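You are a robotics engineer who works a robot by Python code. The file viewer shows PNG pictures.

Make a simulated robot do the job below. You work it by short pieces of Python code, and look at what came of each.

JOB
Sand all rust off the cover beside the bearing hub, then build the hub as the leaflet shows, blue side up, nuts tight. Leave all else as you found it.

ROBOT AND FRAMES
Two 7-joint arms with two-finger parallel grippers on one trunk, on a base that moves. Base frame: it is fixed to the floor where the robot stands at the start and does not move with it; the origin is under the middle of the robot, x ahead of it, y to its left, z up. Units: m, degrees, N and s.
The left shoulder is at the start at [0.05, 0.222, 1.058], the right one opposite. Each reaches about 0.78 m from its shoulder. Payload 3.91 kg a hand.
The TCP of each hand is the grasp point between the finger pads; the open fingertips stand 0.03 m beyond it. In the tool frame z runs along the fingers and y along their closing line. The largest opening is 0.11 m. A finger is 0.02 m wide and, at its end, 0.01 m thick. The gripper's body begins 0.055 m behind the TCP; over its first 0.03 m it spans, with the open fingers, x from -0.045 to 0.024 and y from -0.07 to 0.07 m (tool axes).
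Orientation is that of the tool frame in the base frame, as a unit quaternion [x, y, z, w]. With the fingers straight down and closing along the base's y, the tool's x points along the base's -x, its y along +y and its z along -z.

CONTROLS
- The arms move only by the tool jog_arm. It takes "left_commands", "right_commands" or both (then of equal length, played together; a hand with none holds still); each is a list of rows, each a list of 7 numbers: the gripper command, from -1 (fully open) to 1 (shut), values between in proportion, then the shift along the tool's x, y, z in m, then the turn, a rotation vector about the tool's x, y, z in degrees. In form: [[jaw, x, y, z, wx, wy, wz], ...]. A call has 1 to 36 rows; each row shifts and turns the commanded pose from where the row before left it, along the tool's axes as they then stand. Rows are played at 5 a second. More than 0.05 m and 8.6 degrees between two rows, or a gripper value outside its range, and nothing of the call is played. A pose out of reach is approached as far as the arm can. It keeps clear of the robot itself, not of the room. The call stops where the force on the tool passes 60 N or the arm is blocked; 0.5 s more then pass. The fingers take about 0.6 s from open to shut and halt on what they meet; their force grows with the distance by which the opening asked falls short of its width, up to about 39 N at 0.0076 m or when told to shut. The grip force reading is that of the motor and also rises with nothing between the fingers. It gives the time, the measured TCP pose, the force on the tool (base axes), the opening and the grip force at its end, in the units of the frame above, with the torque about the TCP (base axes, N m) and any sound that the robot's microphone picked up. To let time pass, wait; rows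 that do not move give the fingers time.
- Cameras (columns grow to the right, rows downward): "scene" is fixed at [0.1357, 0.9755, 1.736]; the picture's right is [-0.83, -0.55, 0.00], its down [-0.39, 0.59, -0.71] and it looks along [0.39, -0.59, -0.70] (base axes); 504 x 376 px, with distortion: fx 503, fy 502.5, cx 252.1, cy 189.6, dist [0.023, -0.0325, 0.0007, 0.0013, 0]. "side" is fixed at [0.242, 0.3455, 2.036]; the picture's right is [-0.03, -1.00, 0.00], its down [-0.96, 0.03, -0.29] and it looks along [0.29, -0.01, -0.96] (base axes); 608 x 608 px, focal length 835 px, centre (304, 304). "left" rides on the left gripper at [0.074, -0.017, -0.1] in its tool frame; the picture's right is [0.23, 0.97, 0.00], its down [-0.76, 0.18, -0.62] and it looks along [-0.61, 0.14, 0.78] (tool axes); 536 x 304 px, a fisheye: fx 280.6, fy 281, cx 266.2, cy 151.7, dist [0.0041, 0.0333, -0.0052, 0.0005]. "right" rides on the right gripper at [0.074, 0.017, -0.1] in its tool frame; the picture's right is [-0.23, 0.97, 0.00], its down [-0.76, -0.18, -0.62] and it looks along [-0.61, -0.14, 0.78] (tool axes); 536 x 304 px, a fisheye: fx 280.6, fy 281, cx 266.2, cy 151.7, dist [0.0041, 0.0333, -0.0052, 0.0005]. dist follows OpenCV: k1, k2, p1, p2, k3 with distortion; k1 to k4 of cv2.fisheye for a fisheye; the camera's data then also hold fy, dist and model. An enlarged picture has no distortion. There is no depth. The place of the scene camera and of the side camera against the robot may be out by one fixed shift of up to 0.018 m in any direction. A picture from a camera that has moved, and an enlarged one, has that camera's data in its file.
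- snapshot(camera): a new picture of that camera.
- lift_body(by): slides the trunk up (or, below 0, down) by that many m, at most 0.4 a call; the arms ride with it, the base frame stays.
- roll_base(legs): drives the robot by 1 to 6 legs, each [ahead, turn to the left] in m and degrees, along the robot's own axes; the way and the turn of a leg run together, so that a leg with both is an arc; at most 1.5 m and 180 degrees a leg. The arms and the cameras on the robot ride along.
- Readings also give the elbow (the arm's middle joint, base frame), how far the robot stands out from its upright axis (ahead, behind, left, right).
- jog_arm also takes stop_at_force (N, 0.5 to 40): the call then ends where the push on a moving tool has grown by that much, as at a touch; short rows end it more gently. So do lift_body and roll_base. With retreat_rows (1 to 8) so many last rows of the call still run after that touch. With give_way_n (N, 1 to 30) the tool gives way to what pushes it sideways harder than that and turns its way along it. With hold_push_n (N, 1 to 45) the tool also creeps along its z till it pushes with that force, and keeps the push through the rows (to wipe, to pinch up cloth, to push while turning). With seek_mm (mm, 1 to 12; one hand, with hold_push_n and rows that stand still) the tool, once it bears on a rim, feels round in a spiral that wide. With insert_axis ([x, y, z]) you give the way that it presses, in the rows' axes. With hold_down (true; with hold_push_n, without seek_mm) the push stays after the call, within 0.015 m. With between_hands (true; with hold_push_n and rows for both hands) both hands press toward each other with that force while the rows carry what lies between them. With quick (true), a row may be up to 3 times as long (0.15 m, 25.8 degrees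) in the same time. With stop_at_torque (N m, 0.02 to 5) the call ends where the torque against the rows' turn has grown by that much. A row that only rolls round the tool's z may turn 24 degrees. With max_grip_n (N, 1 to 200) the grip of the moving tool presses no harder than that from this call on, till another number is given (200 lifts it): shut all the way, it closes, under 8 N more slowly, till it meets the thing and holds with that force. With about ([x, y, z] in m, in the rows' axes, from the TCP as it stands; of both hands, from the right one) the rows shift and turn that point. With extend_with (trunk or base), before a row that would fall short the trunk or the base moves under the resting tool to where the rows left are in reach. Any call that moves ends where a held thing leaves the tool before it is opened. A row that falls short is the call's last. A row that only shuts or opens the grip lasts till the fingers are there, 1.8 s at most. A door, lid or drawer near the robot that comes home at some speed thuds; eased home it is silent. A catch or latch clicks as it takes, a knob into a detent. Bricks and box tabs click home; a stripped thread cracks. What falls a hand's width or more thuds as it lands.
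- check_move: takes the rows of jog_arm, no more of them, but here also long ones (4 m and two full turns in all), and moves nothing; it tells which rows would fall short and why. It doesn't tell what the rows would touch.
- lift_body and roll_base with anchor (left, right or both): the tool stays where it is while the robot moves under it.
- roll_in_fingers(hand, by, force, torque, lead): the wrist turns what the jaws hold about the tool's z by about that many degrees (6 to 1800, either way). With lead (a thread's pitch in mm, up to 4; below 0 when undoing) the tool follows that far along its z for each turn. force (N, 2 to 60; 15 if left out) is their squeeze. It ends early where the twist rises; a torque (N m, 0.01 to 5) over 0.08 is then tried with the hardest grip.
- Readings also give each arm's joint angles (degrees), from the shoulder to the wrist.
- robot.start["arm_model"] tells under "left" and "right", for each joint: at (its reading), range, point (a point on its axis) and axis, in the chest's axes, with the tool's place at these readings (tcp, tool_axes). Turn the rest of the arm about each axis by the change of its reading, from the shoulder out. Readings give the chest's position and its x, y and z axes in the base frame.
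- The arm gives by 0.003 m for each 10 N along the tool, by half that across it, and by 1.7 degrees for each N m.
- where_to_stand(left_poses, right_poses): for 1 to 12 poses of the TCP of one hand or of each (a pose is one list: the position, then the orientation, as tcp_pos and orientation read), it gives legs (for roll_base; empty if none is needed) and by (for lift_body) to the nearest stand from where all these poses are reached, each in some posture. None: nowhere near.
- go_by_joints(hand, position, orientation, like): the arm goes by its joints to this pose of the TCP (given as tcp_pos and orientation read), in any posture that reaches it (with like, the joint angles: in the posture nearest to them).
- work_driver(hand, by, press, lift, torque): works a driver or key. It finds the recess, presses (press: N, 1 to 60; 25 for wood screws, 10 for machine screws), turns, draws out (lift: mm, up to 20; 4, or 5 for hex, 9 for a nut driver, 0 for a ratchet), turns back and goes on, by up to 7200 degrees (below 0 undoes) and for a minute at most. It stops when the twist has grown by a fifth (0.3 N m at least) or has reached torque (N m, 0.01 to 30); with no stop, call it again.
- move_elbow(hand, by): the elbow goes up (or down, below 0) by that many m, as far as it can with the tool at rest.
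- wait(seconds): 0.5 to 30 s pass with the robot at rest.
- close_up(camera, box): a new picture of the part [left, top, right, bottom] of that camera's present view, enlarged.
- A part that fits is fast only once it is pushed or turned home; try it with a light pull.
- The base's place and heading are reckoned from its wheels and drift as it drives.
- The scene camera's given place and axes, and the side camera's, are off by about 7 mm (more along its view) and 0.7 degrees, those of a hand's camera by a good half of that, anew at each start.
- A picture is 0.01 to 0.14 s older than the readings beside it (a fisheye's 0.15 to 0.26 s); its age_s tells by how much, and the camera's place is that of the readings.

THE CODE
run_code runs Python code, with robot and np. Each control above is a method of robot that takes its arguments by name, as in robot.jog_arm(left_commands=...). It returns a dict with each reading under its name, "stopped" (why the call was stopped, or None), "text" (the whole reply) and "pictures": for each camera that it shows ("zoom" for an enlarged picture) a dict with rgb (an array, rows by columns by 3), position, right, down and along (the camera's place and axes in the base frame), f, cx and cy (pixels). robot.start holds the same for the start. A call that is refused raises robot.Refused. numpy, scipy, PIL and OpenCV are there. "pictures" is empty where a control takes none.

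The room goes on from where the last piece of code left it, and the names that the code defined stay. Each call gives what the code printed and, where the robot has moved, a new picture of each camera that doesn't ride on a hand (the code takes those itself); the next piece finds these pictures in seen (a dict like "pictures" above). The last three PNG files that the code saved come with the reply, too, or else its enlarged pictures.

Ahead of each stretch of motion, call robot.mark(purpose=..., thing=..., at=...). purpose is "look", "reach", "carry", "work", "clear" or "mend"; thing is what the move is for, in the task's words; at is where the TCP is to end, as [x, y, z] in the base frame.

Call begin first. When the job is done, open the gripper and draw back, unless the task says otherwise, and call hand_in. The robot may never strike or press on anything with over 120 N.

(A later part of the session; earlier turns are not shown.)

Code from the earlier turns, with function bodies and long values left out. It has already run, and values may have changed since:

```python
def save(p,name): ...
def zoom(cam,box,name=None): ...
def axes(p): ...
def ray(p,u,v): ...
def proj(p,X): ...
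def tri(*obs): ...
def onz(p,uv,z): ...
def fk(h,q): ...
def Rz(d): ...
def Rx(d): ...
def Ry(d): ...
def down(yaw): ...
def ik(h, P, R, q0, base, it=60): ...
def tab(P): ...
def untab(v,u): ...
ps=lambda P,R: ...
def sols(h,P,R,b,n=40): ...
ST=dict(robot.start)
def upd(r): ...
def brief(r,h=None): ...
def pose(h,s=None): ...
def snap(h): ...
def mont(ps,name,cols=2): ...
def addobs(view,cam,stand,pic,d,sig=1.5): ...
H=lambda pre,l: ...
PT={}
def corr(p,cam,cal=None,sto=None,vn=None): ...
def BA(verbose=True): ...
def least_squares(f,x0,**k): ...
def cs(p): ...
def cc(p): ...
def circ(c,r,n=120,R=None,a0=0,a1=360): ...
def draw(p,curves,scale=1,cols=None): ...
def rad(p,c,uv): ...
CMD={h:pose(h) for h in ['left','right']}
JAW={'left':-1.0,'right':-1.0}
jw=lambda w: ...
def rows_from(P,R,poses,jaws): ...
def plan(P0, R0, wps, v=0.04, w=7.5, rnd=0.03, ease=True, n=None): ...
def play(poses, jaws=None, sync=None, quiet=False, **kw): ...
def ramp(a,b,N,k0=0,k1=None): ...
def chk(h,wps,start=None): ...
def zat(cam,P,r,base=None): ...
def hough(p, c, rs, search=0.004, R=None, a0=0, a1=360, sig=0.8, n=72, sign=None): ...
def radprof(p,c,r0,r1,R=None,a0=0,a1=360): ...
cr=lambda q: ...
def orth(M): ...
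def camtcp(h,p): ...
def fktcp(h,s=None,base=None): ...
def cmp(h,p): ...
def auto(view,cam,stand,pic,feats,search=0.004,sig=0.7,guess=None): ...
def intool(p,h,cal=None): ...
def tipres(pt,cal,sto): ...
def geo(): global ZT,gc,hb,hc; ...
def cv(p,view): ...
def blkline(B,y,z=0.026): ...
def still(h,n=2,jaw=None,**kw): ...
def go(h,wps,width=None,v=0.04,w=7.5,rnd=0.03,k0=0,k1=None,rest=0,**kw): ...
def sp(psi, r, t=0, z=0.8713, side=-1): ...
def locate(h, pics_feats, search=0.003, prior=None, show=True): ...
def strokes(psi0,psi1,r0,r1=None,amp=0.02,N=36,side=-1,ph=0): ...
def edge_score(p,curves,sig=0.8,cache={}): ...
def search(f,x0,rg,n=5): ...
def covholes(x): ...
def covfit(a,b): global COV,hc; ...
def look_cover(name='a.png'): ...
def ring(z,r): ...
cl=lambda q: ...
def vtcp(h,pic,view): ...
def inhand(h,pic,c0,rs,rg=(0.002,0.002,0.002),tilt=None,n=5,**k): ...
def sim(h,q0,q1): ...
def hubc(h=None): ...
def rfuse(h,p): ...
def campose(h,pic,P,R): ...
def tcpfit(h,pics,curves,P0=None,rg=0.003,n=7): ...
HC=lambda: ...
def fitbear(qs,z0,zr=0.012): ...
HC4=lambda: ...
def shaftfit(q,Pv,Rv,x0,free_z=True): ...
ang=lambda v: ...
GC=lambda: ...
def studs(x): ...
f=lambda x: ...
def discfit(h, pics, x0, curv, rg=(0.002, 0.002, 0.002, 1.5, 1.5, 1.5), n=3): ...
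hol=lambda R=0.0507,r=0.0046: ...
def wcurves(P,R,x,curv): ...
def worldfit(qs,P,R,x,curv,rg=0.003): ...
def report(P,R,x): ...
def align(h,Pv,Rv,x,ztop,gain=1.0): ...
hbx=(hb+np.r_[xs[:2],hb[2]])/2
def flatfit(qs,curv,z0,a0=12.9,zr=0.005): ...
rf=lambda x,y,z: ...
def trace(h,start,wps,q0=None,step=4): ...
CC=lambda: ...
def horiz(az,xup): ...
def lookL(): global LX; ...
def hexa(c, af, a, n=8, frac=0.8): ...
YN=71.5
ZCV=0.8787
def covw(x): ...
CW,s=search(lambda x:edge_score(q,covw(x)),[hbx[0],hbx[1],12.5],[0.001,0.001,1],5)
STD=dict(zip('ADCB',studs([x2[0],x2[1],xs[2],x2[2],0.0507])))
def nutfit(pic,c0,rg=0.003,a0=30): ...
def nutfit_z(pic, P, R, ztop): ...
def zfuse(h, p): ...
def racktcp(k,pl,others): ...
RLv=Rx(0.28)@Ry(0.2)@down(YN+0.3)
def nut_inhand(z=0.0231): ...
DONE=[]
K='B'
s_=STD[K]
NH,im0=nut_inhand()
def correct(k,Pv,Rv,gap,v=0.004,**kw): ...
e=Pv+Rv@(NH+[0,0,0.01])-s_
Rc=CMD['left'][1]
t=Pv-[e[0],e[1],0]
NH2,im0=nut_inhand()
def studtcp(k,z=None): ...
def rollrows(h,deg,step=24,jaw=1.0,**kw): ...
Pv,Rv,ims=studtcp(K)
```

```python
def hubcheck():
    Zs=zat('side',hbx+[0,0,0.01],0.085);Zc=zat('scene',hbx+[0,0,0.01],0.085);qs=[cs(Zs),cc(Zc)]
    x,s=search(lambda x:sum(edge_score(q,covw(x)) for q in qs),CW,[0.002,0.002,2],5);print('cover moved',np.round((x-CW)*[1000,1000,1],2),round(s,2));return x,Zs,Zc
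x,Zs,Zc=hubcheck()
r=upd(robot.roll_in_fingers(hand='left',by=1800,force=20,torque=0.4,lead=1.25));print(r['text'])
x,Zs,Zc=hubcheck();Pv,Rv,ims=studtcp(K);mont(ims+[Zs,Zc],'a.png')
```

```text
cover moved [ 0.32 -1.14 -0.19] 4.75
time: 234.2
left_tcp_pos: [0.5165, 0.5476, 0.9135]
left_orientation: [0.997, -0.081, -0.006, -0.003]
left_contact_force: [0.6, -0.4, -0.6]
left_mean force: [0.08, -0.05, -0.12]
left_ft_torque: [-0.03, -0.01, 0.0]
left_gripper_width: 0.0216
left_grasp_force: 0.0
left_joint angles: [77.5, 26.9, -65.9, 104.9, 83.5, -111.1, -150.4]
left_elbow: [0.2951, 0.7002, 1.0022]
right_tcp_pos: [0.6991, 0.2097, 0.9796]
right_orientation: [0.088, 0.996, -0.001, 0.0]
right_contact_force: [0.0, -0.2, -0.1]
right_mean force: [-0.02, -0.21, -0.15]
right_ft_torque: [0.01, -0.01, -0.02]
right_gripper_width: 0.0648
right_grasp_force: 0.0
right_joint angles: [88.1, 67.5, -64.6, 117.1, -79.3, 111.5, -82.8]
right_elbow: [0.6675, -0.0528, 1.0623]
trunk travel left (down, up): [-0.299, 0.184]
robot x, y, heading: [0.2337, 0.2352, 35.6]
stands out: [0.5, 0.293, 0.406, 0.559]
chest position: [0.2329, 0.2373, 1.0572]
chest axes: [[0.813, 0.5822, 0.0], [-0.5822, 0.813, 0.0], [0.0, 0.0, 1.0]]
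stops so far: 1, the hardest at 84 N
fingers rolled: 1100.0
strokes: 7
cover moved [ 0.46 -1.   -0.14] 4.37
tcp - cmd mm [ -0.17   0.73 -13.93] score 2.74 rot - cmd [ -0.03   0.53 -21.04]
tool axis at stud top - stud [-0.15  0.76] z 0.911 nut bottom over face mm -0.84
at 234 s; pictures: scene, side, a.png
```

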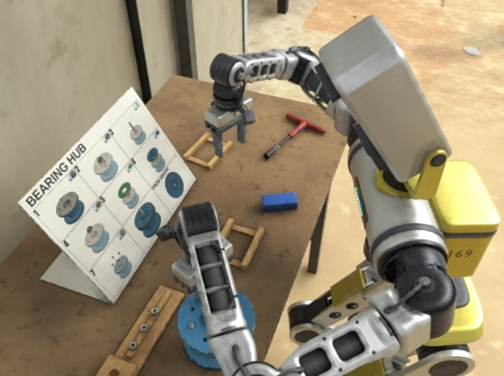

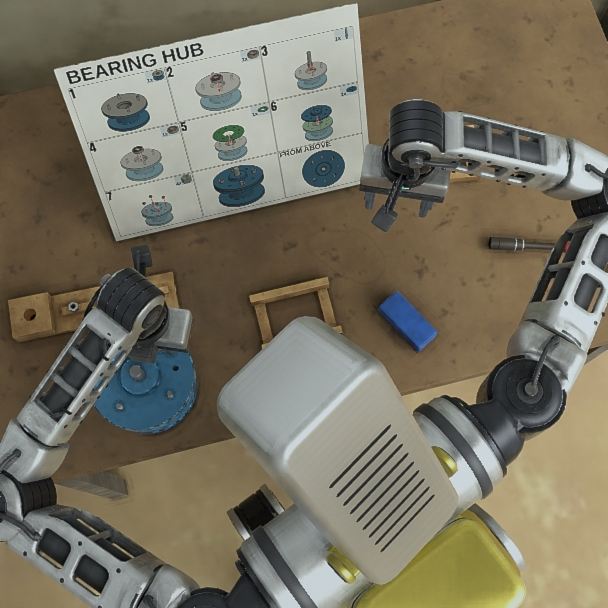

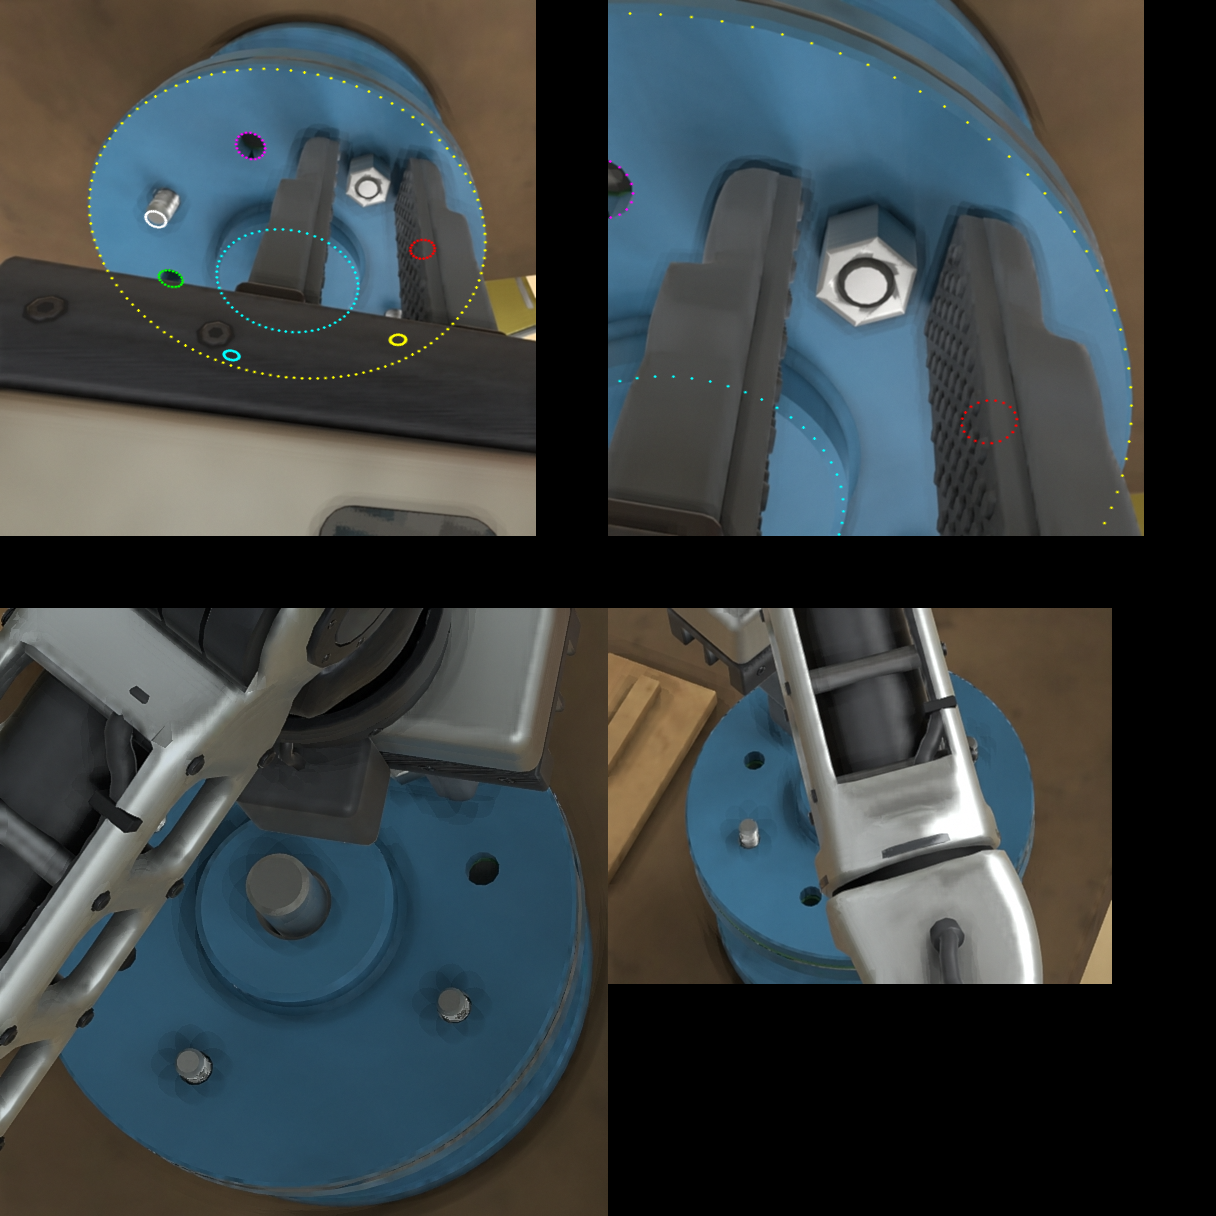

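```python
def nutheight(k,Pv,Rv,a0=None):
    pl=snap('left');pic=zat('left',STD[k],0.018,pl);q=campose('left',pic,Pv,Rv)
    st,s=search(lambda x:edge_score(q,[circ([x[0],x[1],STD[k][2]],0.003,30)]),STD[k][:2],[0.002,0.002],9)
    cu=lambda x:hexa([st[0],st[1],x[0]],0.0131,x[1],6)
    x,s2=search(lambda x:edge_score(q,cu(x)),[0.89,30],[0.004,30],15)
    print('stud seen at',np.round((st-STD[k][:2])*1000,2),'stud above nut top mm',round((STD[k][2]-x[0])*1000,2),'flat normal',round(x[1]%60,1),round(s,1),round(s2,1))
    return x,draw(q,cu(x)+[circ([st[0],st[1],STD[k][2]],0.003,20)]+hexa([st[0],st[1],x[0]-0.01],0.0131,x[1],3))
x,im=nutheight(K,Pv,Rv);print('yaw',ang(-Rv[:,0]),fk('left',ST['left_joint angles'])[0]);save({'rgb':im},'a.png')
```

```text
stud seen at [0.92 0.91] stud above nut top mm 0.79 flat normal 26.3 7.1 3.2
yaw 170.75587782201217 [ 0.4098  0.0871 -0.143 ]
at 234 s; pictures: a.png
```

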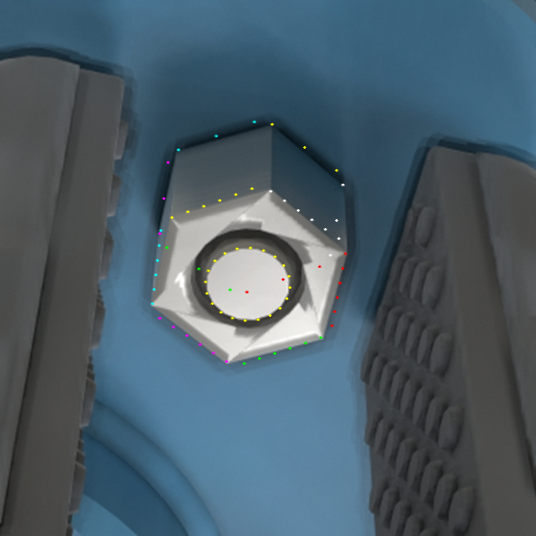

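```python
def stroke(back,fwd,push=3,tq=0.3,wopen=0.0212):
    n=int(np.ceil(back/24));jo=jw(wopen)
    rows=([[jo,0,0,0,0,0,0]]*2 if JAW['left']>0.9 else [])+[[jo,0,0,0,0,0,-back/n]]*n+[[jo,0,0,0,0,0,0]]*2+[[1,0,0,0,0,0,0]]
    r=upd(robot.jog_arm(left_commands=rows,max_grip_n=200));JAW['left']=1.0
    print('regrip',r['stopped'],r['left_tcp_pos'],r['left_contact_force'],r['left_gripper_width'],r['left_grasp_force'],r['left_joint angles'])
    if r['stopped']: return r
    y0=ang(-pose('left')[1][:,0])
    r=rollrows('left',fwd,hold_push_n=push,stop_at_torque=tq);print('turned',round((y0-ang(-pose('left')[1][:,0]))%360,1))
    return r
JAW['left']=jw(0.0216)
r=stroke(245.5,240)
CMD['left']=pose('left');Pv,Rv,ims=studtcp(K);x,im=nutheight(K,Pv,Rv);mont([im,ims[0]],'a.png')
```

```text
regrip None [0.5164, 0.5477, 0.9132] [-2.2, 1.0, 0.1] 0.0119 38.8 [89.1, 30.0, -80.4, 104.9, 91.6, -99.8, 95.6]
t 239.7 stopped stopped in row 7 (left hand): the torque grew by the amount asked; the commanded pose is now the measured one
left [0.5175 0.5463 0.9128] [ 0.564  0.826  0.    -0.005] F [0.1, 0.2, 0.2] T [-0.05, -0.13, 0.03] w 0.012 38.9 q [85.9, 29.6, -76.7, 105.1, 89.5, -102.4, -29.2]
{"left joints allow a turn about the tool's z of": [140.0, -200.0], 'stops so far': '1, the hardest at 84 N', 'stopped in row 7 (left hand)': 'the torque grew by the amount asked; the commanded pose is now the measured one'}
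turned 125.0
tcp - cmd mm [-0.33  2.1  -2.32] score 2.62 rot - cmd [ 0.02  0.01 -0.02]
tool axis at stud top - stud [1.12 1.65] z 0.9105 nut bottom over face mm -1.32
stud seen at [-0.03 -0.02] stud above nut top mm -1.22 flat normal 4.1 2.3 1.9
at 240 s; pictures: scene, side, a.png
```

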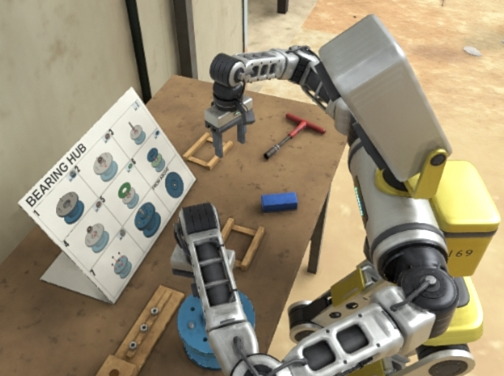

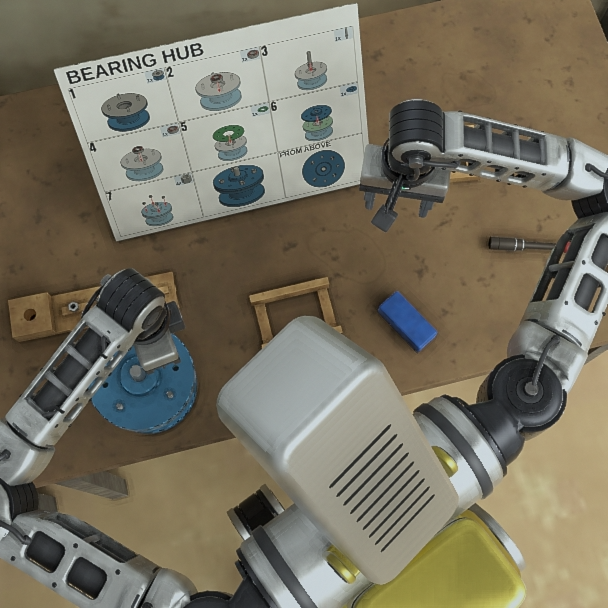

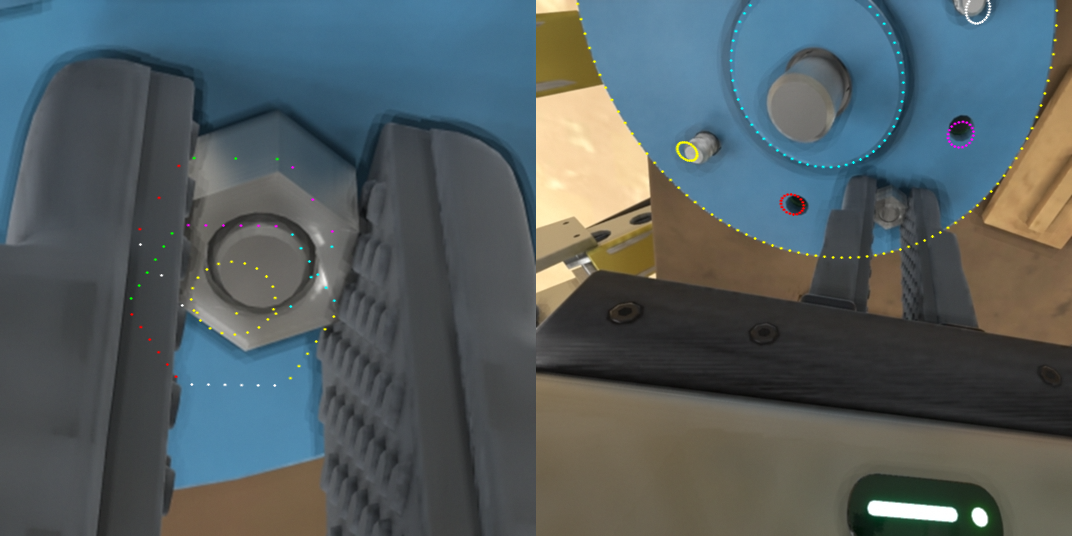

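```python
DONE.append(K)
def to_nut(k):
    n=PT[k];P1,R1_=CMD['left'];y0=ang(-R1_[:,0]);q7=ST['left_joint angles'][6]
    # unwrapped yaw from the wrist's reading, so that the turn goes the right way
    yu=71.5+(q7-110);yu=y0+360*round((yu-y0)/360)
    robot.mark(purpose='reach',thing='next nut',at=[float(n[0]),float(n[1]),0.8505])
    mid=lambda f:down(yu+(YN-yu)*f)
    wps=[(P1+[0,0,0.03],R1_),(P1+[0,0,0.05]+0.15*np.r_[(n-P1)[:2],0],mid(0.25)),(np.r_[P1[:2]+0.6*(n-P1)[:2],0.958],mid(0.6)),(np.r_[n[:2],0.915],mid(0.93)),(np.r_[n[:2],0.875],RLv)]
    pl_=[(P1,R1_)]*2+plan(P1,R1_,wps,0.03,15,rnd=0.012)
    return play({'left':pl_+[pl_[-1]]*3},{'left':[jw(0.0212)]*6+[jw(0.026)]},quick=True)
r=to_nut('n2')
x,Zs,Zc=hubcheck()
pl=snap('left');Pv,Rv,ims=racktcp('n2',pl,['n3'])
mont([draw(cs(Zs),covw(x)+[circ(STD[j],0.0032,20) for j in 'ABCD']),Zc,ims[0]],'a.png',3)
```

```text
left at [0.6084 0.609  0.875 ] err mm [-2.  -0.5  0. ] deg [-0.2   0.28 -0.19] F [0.8, -0.3, -0.4] T [-0.01, -0.01, 0.0] w 0.0261 0.0 q [91.5, 19.8, -91.3, 73.8, 91.7, -90.0, 90.0]
{'left_mean force': [0.08, -0.09, -0.19], 'right_mean force': [-0.29, -0.07, -0.09], "left joints allow a turn about the tool's z of": [260.0, -80.0], 'stops so far': '1, the hardest at 84 N'}
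cover moved [ 0.57 -1.03  0.53] 4.72
z readings [0.875  0.8755 0.8733] TCP [0.6082 0.6091 0.8746] nut in tool [-1.16 -2.32 47.56]
at 244 s; pictures: scene, side, a.png
```

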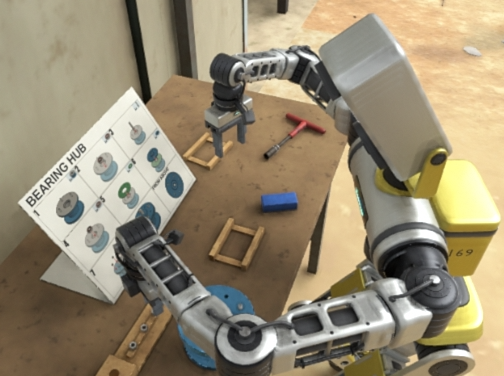

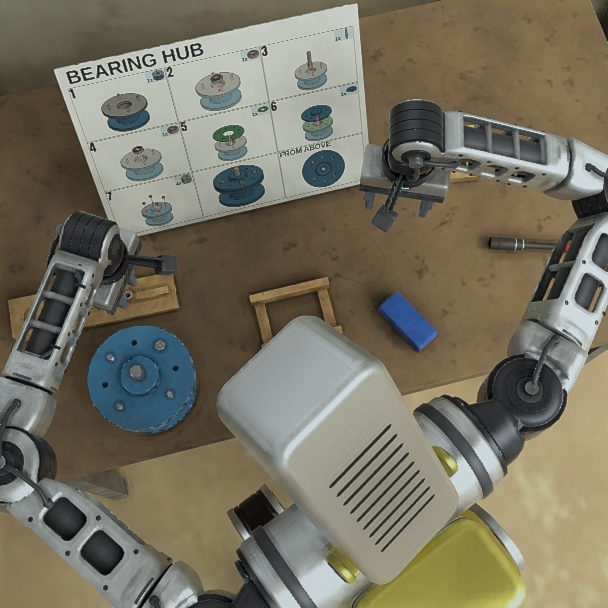

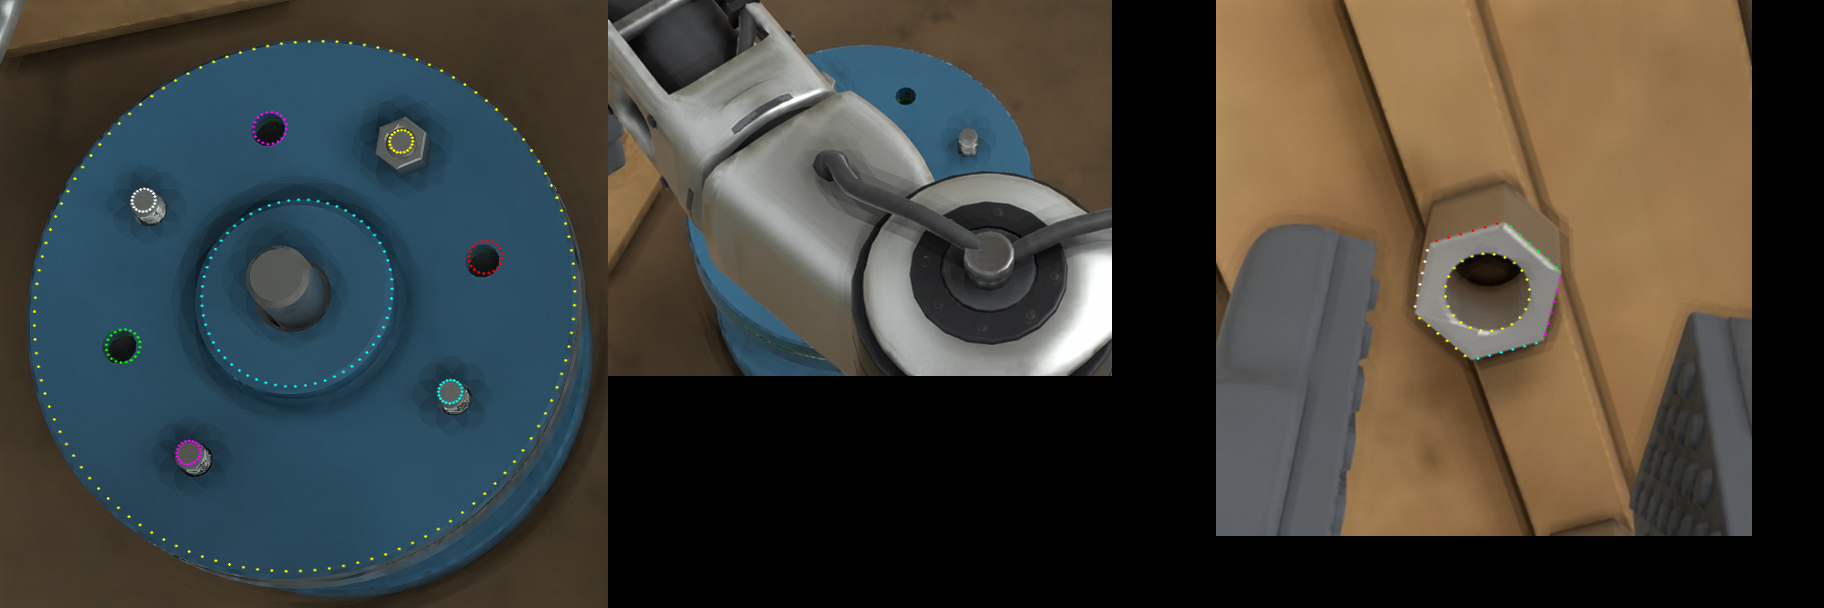

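```python
def refit_cover(Zs):
    global CW
    q=cs(Zs);f=lambda x:edge_score(q,covw(x)[2:]+[circ([x[0],x[1],ZCV],0.0749,30,a0=-10,a1=100)])
    CW,s=search(f,CW,[0.0015,0.0015,1],5);print('cover',CW,round(s,2))
refit_cover(Zs)
def pick_nut(k,Pv):
    global NH
    n=PT[k];CMD['left']=(Pv,CMD['left'][1]);tg=np.r_[n[:2],0.8503]
    r=go('left',[(tg+[0,0,0.012],RLv),(tg,RLv)],width=0.023,v=0.012,rnd=0.005,rest=3)
    pl=snap('left');P,R,ims=racktcp(k,pl,[]);e=R.T@(n-P);CMD['left']=(P,CMD['left'][1])
    if abs(e[0])>0.0005 or abs(e[1])>0.0012 or abs(e[2]-0.0231)>0.0012:
        r=play({'left':[(P+R@(e-[0,0,0.0231]),RLv)]*3},quiet=True)
        pl=snap('left');P,R,ims=racktcp(k,pl,[]);e=R.T@(n-P);CMD['left']=(P,CMD['left'][1])
    r=still('left',1,1.0);NH,im=nut_inhand(e[2]);return P,im
def carry_nut(K,P,name):
    s_=STD[K];robot.mark(purpose='carry',thing=name,at=[float(s_[0]),float(s_[1]),0.917])
    zt=0.945 if K in 'AB' else 0.965
    u=(s_-P)[:2];
    r=go('left',[(P+[0,0,0.04],RLv),(np.r_[P[:2]+0.3*u,zt-0.005],RLv),(np.r_[s_[:2],zt],RLv),(np.r_[s_[:2],0.929],RLv)],v=0.03,rnd=0.012,rest=3)
    Pv,Rv,ims=studtcp(K);print('nut bottom - stud top',(Pv+Rv@(NH+[0,0,0.01])-s_)*1000);return Pv,Rv,ims
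P,im=pick_nut('n2',Pv)
K='D';s_=STD[K]
if 0.0115<ST['left_gripper_width']<0.0132:
    Pv,Rv,ims=carry_nut(K,P,'second nut');mont([im]+ims,'a.png',3)
```

```text
cover [ 0.4732  0.5746 13.116 ] 4.79
left at [0.6121 0.6112 0.8502] err mm [ 1.7  1.7 -0.1] deg [-0.3   0.21 -0.19] F [-0.1, 0.2, 0.2] T [0.0, 0.01, -0.03] w 0.0235 0.0 q [88.9, 19.3, -92.1, 72.7, 89.8, -87.7, 89.4]
{'left_mean force': [-0.32, 0.14, 0.36], 'right_mean force': [0.09, -0.25, 0.1], "left joints allow a turn about the tool's z of": [260.0, -80.0], 'stops so far': '1, the hardest at 84 N'}
z readings [0.8502 0.8494 0.8479] TCP [0.6109 0.6103 0.85  ] nut in tool [ 0.88  0.1  22.98]
{'left_mean force': [-0.04, 0.23, -0.4], 'right_mean force': [0.03, -0.11, -0.04], "left joints allow a turn about the tool's z of": [260.0, -80.0], 'stops so far': '1, the hardest at 84 N'}
z readings [0.8495 0.8499 0.8479] TCP [0.6108 0.6087 0.8499] nut in tool [-0.67  0.4  22.87]
left at [0.6104 0.6088 0.8495] err mm [-0.4  0.1 -0.4] deg [-0.3   0.21 -0.19] F [0.4, -0.8, -0.6] T [0.02, -0.02, 0.01] w 0.0119 39.2 q [88.9, 19.3, -92.1, 72.9, 89.8, -87.8, 89.7]
{'left_mean force': [0.36, 0.14, -0.21], 'right_mean force': [-0.32, 0.17, -0.26], "left joints allow a turn about the tool's z of": [260.0, -80.0], 'stops so far': '1, the hardest at 84 N'}
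nut in hand [-0.79  0.08] -0.1 4.53
left at [0.4314 0.6021 0.9293] err mm [1.4 1.3 0.3] deg [-0.3   0.21 -0.19] F [-0.1, -0.6, -0.9] T [-0.03, 0.0, 0.02] w 0.0119 38.8 q [96.5, 50.9, -85.6, 119.1, 98.5, -96.7, 104.8]
{'left_mean force': [0.38, 0.55, -0.28], 'right_mean force': [-0.21, 0.27, 0.25], "left joints allow a turn about the tool's z of": [270.0, -70.0], 'stops so far': '1, the hardest at 84 N'}
tcp - cmd mm [ 0.89  1.79 -1.66] score 3.68 rot - cmd [-0.31  0.24 -0.23]
tool axis at stud top - stud [0.61 1.78] z 0.9273 nut bottom over face mm 15.54
nut bottom - stud top [0.8062 2.5495 3.7435]
at 250 s; pictures: scene, side, a.png
```

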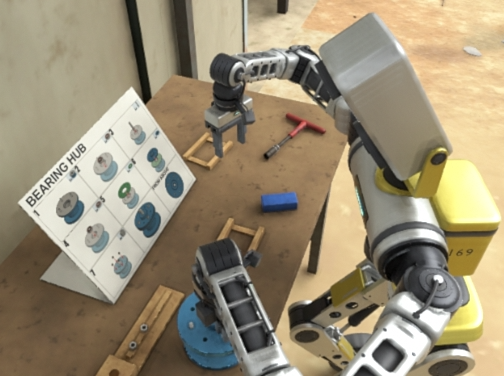

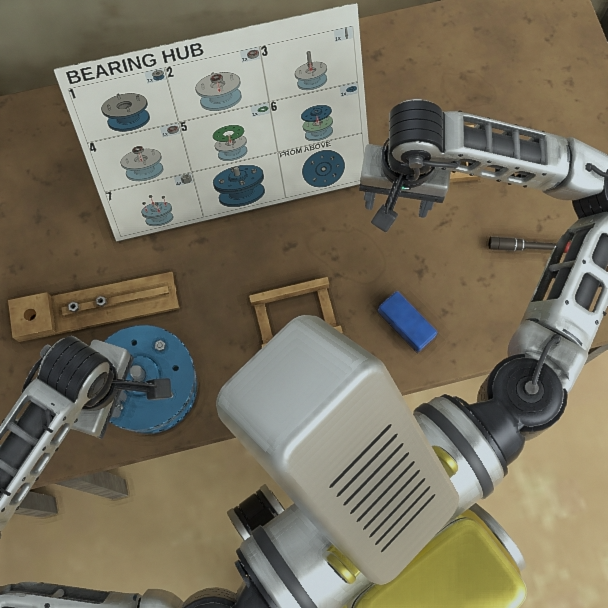

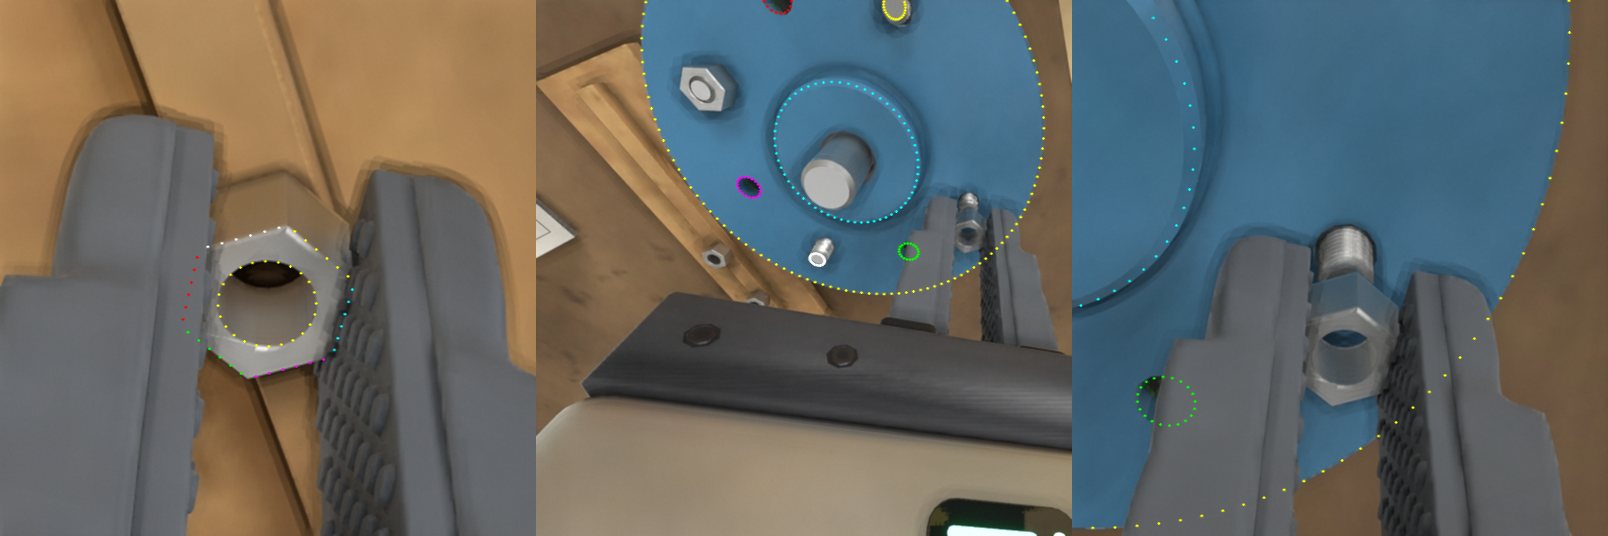

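```python
r=correct(K,Pv,Rv,0.0018)
Pv,Rv,ims=studtcp(K);print('nut bottom - stud top',(Pv+Rv@(NH+[0,0,0.01])-s_)*1000)
mont([ims[1],zat('side',s_+[0,0,0.005],0.03)],'a.png')
```

```text
left at [0.4307 0.6003 0.9278] err mm [0.6 0.3 2.4] deg [-0.3   0.21 -0.19] F [1.1, -0.3, 0.1] T [0.05, 0.0, 0.01] w 0.0119 39.0 q [98.9, 50.8, -87.8, 119.3, 99.6, -95.5, 104.9]
{'left_mean force': [-0.12, 0.12, -0.08], 'right_mean force': [-0.15, -0.14, 0.11], "left joints allow a turn about the tool's z of": [270.0, -70.0], 'stops so far': '1, the hardest at 84 N'}
tcp - cmd mm [0.71 1.   0.48] score 3.87 rot - cmd [-0.27  0.24 -0.28]
tool axis at stud top - stud [0.53 0.24] z 0.9259 nut bottom over face mm 14.07
nut bottom - stud top [0.7179 1.0142 2.2791]
at 250 s; pictures: scene, side, a.png
```

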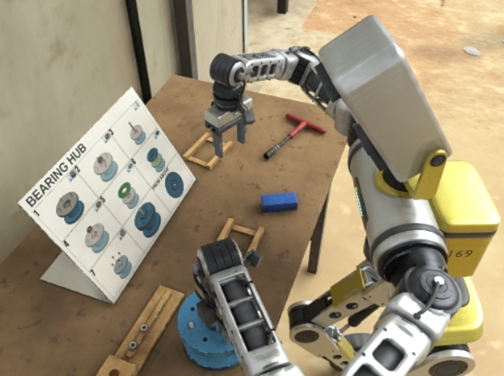

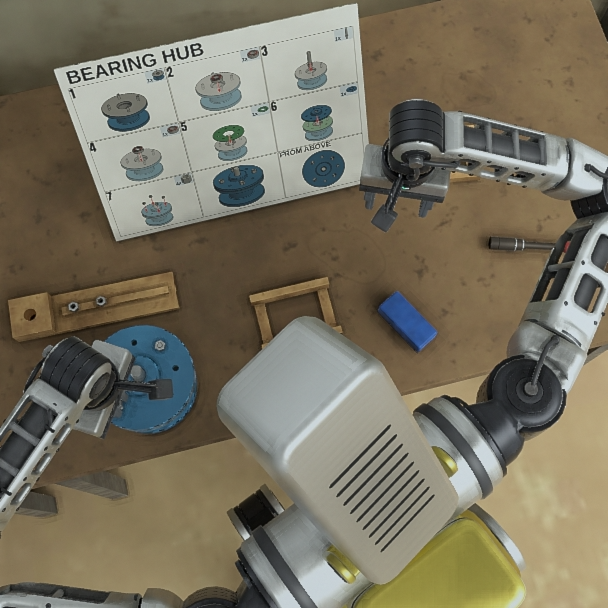

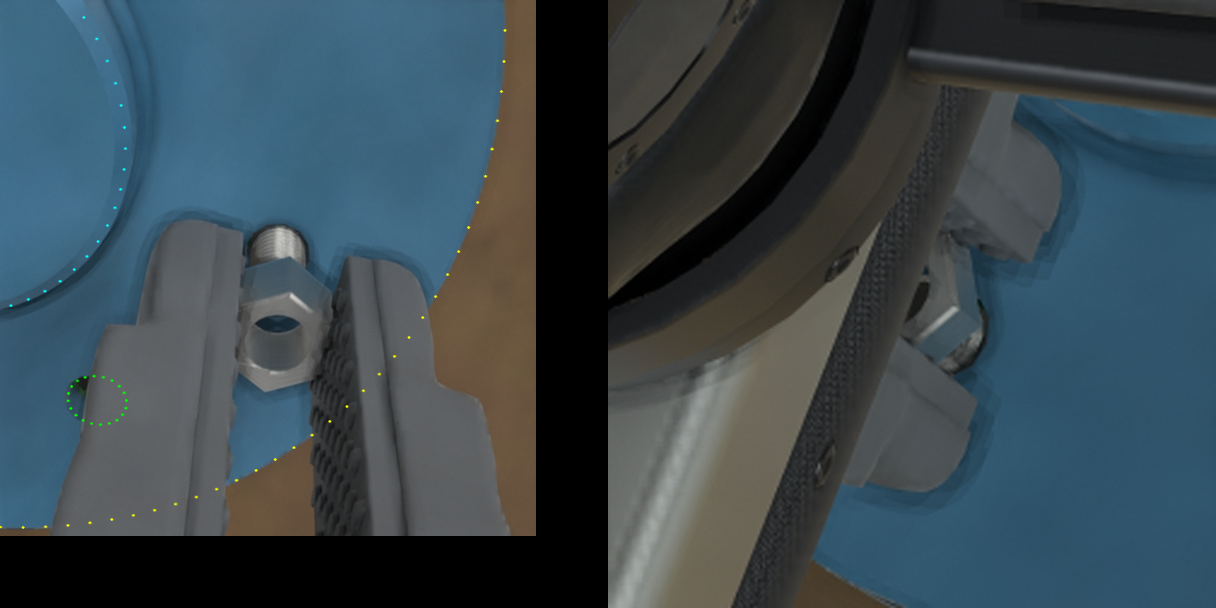

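```python
def set_on(K,Pv,Rv,name):
    s_=STD[K];robot.mark(purpose='work',thing='screw the '+name+' on',at=[float(s_[0]),float(s_[1]),0.9125])
    e=Pv+Rv@(NH+[0,0,0.01])-s_;Rc=CMD['left'][1];CMD['left']=(Pv.copy(),Rc);t=Pv-[e[0],e[1],0]
    r=play({'left':[(t,Rc)]*2},quiet=True)
    r=play({'left':[(t,Rc)]*7},hold_push_n=5)
    return r['left_tcp_pos'][2]<0.9205
def yawL(): return ang(-pose('left')[1][:,0])
def screw(maxs=8,first=True,tq=0.25):
    tot=0;jo=jw(0.0198)
    for i in range(maxs):
        if i or not first:
            up=0.0012 if (i==1 and first) else 0
            rows=[[jo,0,0,-up,0,0,0],[jo,0,0,0,0,0,0]]+[[jo,0,0,0,0,0,-24]]*10+[[jo,0,0,0,0,0,0]]*2+[[1,0,0,0,0,0,0]]
            r=upd(robot.jog_arm(left_commands=rows))
            if r['stopped'] or not 0.011<r['left_gripper_width']<0.0135: print('regrip?',r['stopped'],r['left_gripper_width'],r['left_contact_force']);return False
        y0=yawL()
        if i==0 and first: r=upd(robot.jog_arm(left_commands=[[1,0,0,0,0,0,24]]*10+[[1,0,0,0,0,0,0]],hold_push_n=5,stop_at_torque=tq))
        else: r=upd(robot.jog_arm(left_commands=[[1,0,0,0.00125/15,0,0,24]]*10+[[1,0,0,0,0,0,0]],stop_at_torque=tq))
        d=(y0-yawL())%360;tot+=d
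        print(i,round(tot),r['left_tcp_pos'],r['left_contact_force'],r['left_ft_torque'],r['left_gripper_width'],r['left_joint angles'],r['stopped'])
        if r['stopped']: break
    CMD['left']=pose('left');JAW['left']=1.0
    return bool(r['stopped'])
if set_on(K,Pv,Rv,'second nut'):
    ok=screw()
pl=snap('left');mont([zat('left',s_,0.02,pl),zat('side',hbx+[0,0,0.01],0.085)],'a.png')
```

```text
{"left joints allow a turn about the tool's z of": [270.0, -70.0], 'stops so far': '1, the hardest at 84 N'}
left at [0.4279 0.5996 0.9237] err mm [-2.2 -0.4 -2.2] deg [-0.    0.   -0.19] F [-0.7, 0.6, 4.3] T [0.02, 0.04, 0.0] w 0.0119 38.9 q [98.3, 51.1, -88.0, 120.0, 98.7, -94.9, 105.4]
{'left_mean force': [-0.34, 0.1, 3.23], 'right_mean force': [0.14, 0.05, 0.03], "left joints allow a turn about the tool's z of": [270.0, -70.0], 'stops so far': '1, the hardest at 84 N'}
at 253 s; pictures: scene, side, a.png
```

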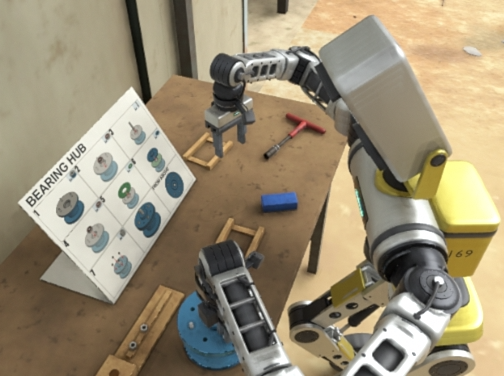

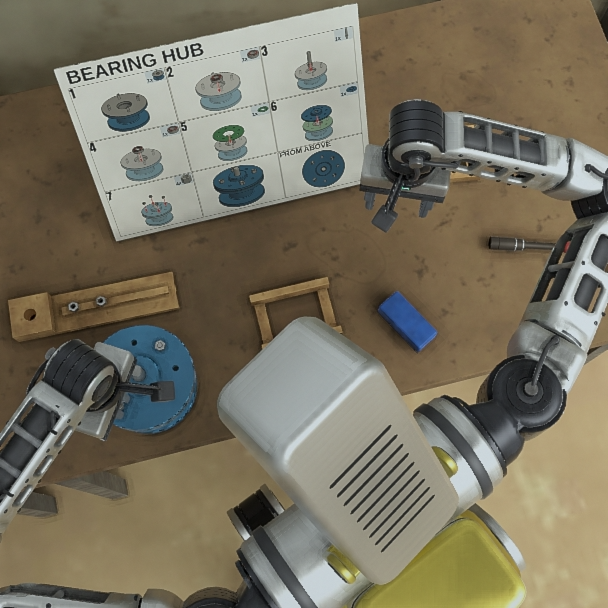

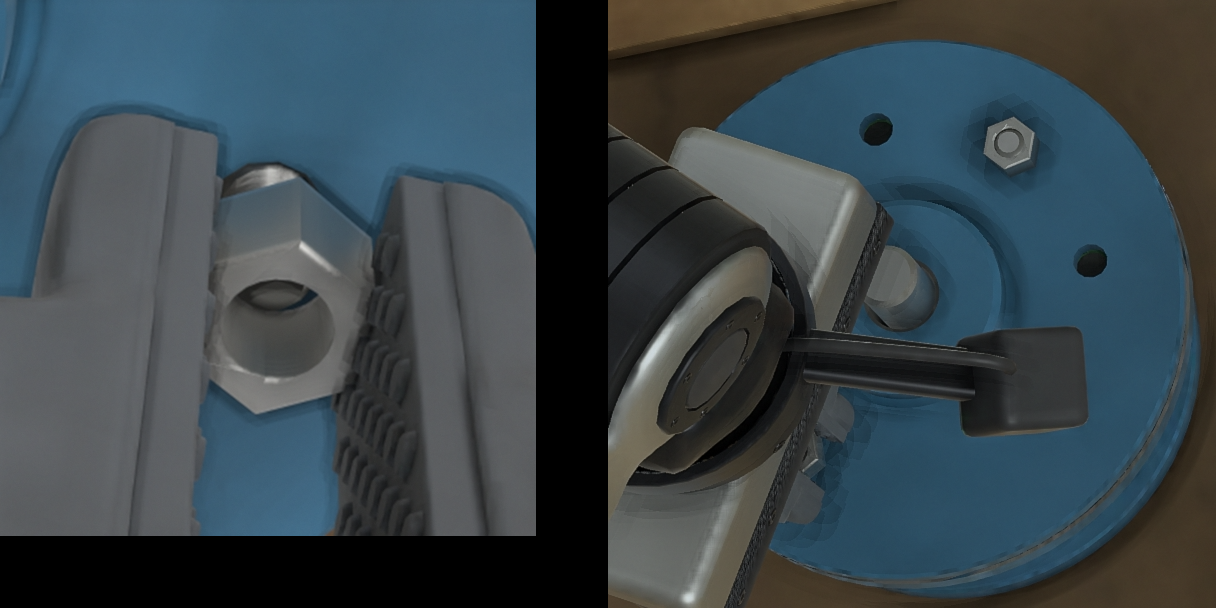

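```python
Pv,Rv,ims=studtcp(K);print('nut bottom - stud top',(Pv+Rv@(NH+[0,0,0.01])-s_)*1000)
r=still('left',5,hold_push_n=6,seek_mm=2.5);print(r['time'])
Pv,Rv,ims=studtcp(K);print('nut bottom - stud top',(Pv+Rv@(NH+[0,0,0.01])-s_)*1000)
pl=snap('left');mont([zat('left',s_,0.02,pl)],'a.png')
```

```text
tcp - cmd mm [-0.62 -0.44 -4.91] score 3.9 rot - cmd [-0.07 -0.04 -0.21]
tool axis at stud top - stud [-0.62 -1.11] z 0.921 nut bottom over face mm 9.16
nut bottom - stud top [-0.4557 -0.3243 -2.6309]
left at [0.4294 0.6008 0.9169] err mm [-0.7  0.8 -9. ] deg [-0.83 -0.03 -0.28] F [-0.1, -0.4, 0.0] T [0.12, -0.03, 0.02] w 0.0119 38.4 q [97.2, 51.4, -88.1, 119.7, 98.3, -94.2, 104.6]
{'left_mean force': [0.26, -0.06, 4.65], 'right_mean force': [-0.04, -0.12, -0.08], "left joints allow a turn about the tool's z of": [270.0, -70.0], 'the left tool went since the first touch': [0.0008, 0.0015, -0.0059], 'stops so far': '1, the hardest at 84 N', 'stopped in row 5 (left hand)': 'it sank and bears again, or is held from two sides; the commanded pose is now the measured one'}
STOPPED stopped in row 5 (left hand): it sank and bears again, or is held from two sides; the commanded pose is now the measured one
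255.7
tcp - cmd mm [ 1.24  0.27 -1.6 ] score 4.06 rot - cmd [-0.01  0.06  0.01]
tool axis at stud top - stud [0.51 0.04] z 0.9153 nut bottom over face mm 3.5
nut bottom - stud top [ 0.6513  0.7266 -8.3028]
at 256 s; pictures: scene, side, a.png
```

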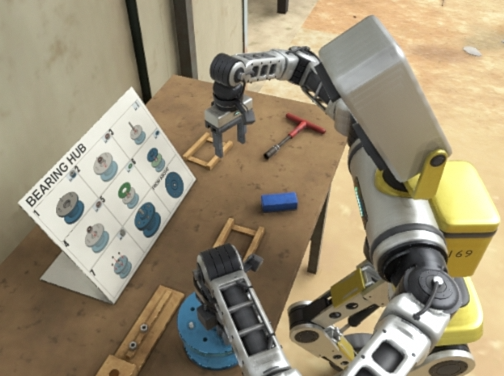

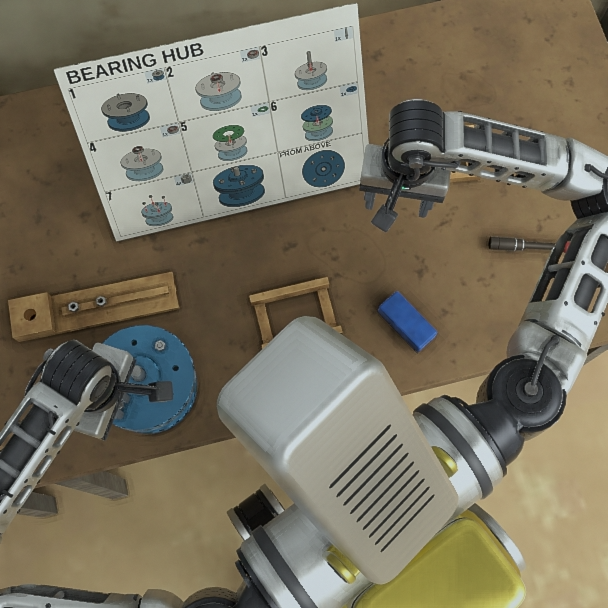

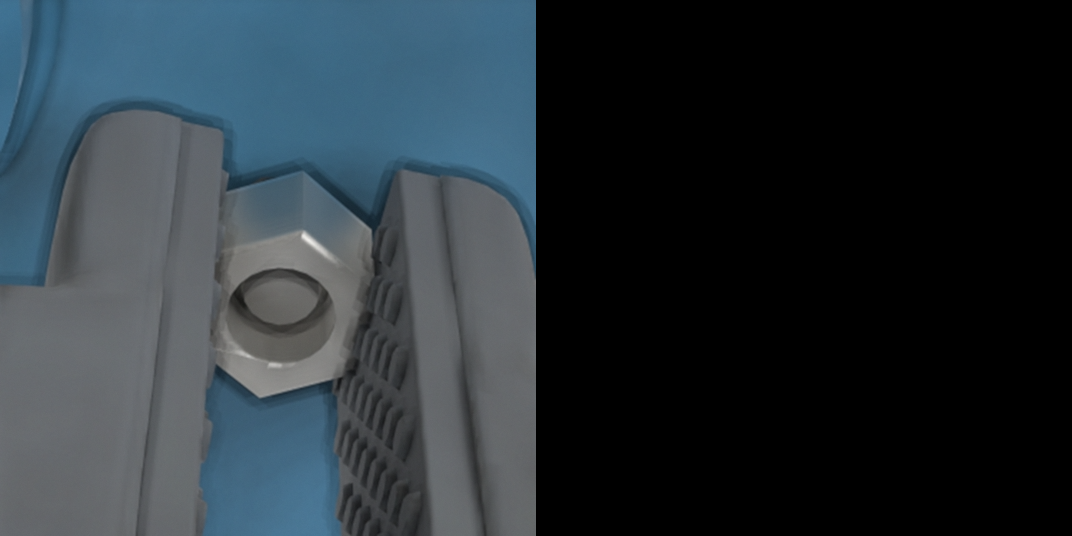

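```python
ok=screw()
pl=snap('left');mont([zat('left',s_,0.02,pl),zat('side',hbx+[0,0,0.01],0.085)],'a.png')
```

```text
0 240 [0.4306, 0.6014, 0.9166] [2.0, 0.9, 4.7] [-0.07, 0.01, -0.03] 0.0119 [85.5, 50.2, -74.6, 119.6, 93.8, -101.8, -134.4] None
1 480 [0.4304, 0.6011, 0.9143] [0.9, 1.5, -0.3] [-0.01, -0.02, 0.01] 0.0119 [84.0, 50.0, -73.5, 119.6, 93.1, -102.4, -134.4] None
2 719 [0.4298, 0.6013, 0.9151] [2.1, 1.4, -1.2] [0.01, -0.03, 0.0] 0.0119 [85.8, 50.2, -74.9, 119.7, 93.9, -101.7, -134.4] None
3 960 [0.4297, 0.6015, 0.9129] [2.3, 2.2, 0.2] [-0.05, -0.02, -0.03] 0.0119 [84.4, 50.5, -74.3, 120.1, 93.0, -101.4, -134.7] None
4 1200 [0.4291, 0.6018, 0.9135] [-1.0, -1.9, 0.0] [0.13, 0.09, -0.03] 0.0119 [85.0, 50.2, -74.6, 119.5, 93.7, -101.6, -134.8] None
5 1440 [0.4293, 0.6006, 0.9127] [-0.5, -1.0, -0.2] [-0.03, -0.03, 0.14] 0.0119 [83.1, 50.2, -73.8, 119.9, 92.2, -101.7, -134.6] None
6 1460 [0.4296, 0.6009, 0.9125] [0.0, 0.3, 0.3] [0.03, 0.0, 0.01] 0.012 [83.0, 50.3, -74.3, 120.0, 91.8, -101.1, 85.0] stopped in row 3 (left hand): the torque grew by the amount asked; the commanded pose is now the measured one
at 294 s; pictures: scene, side, a.png
```

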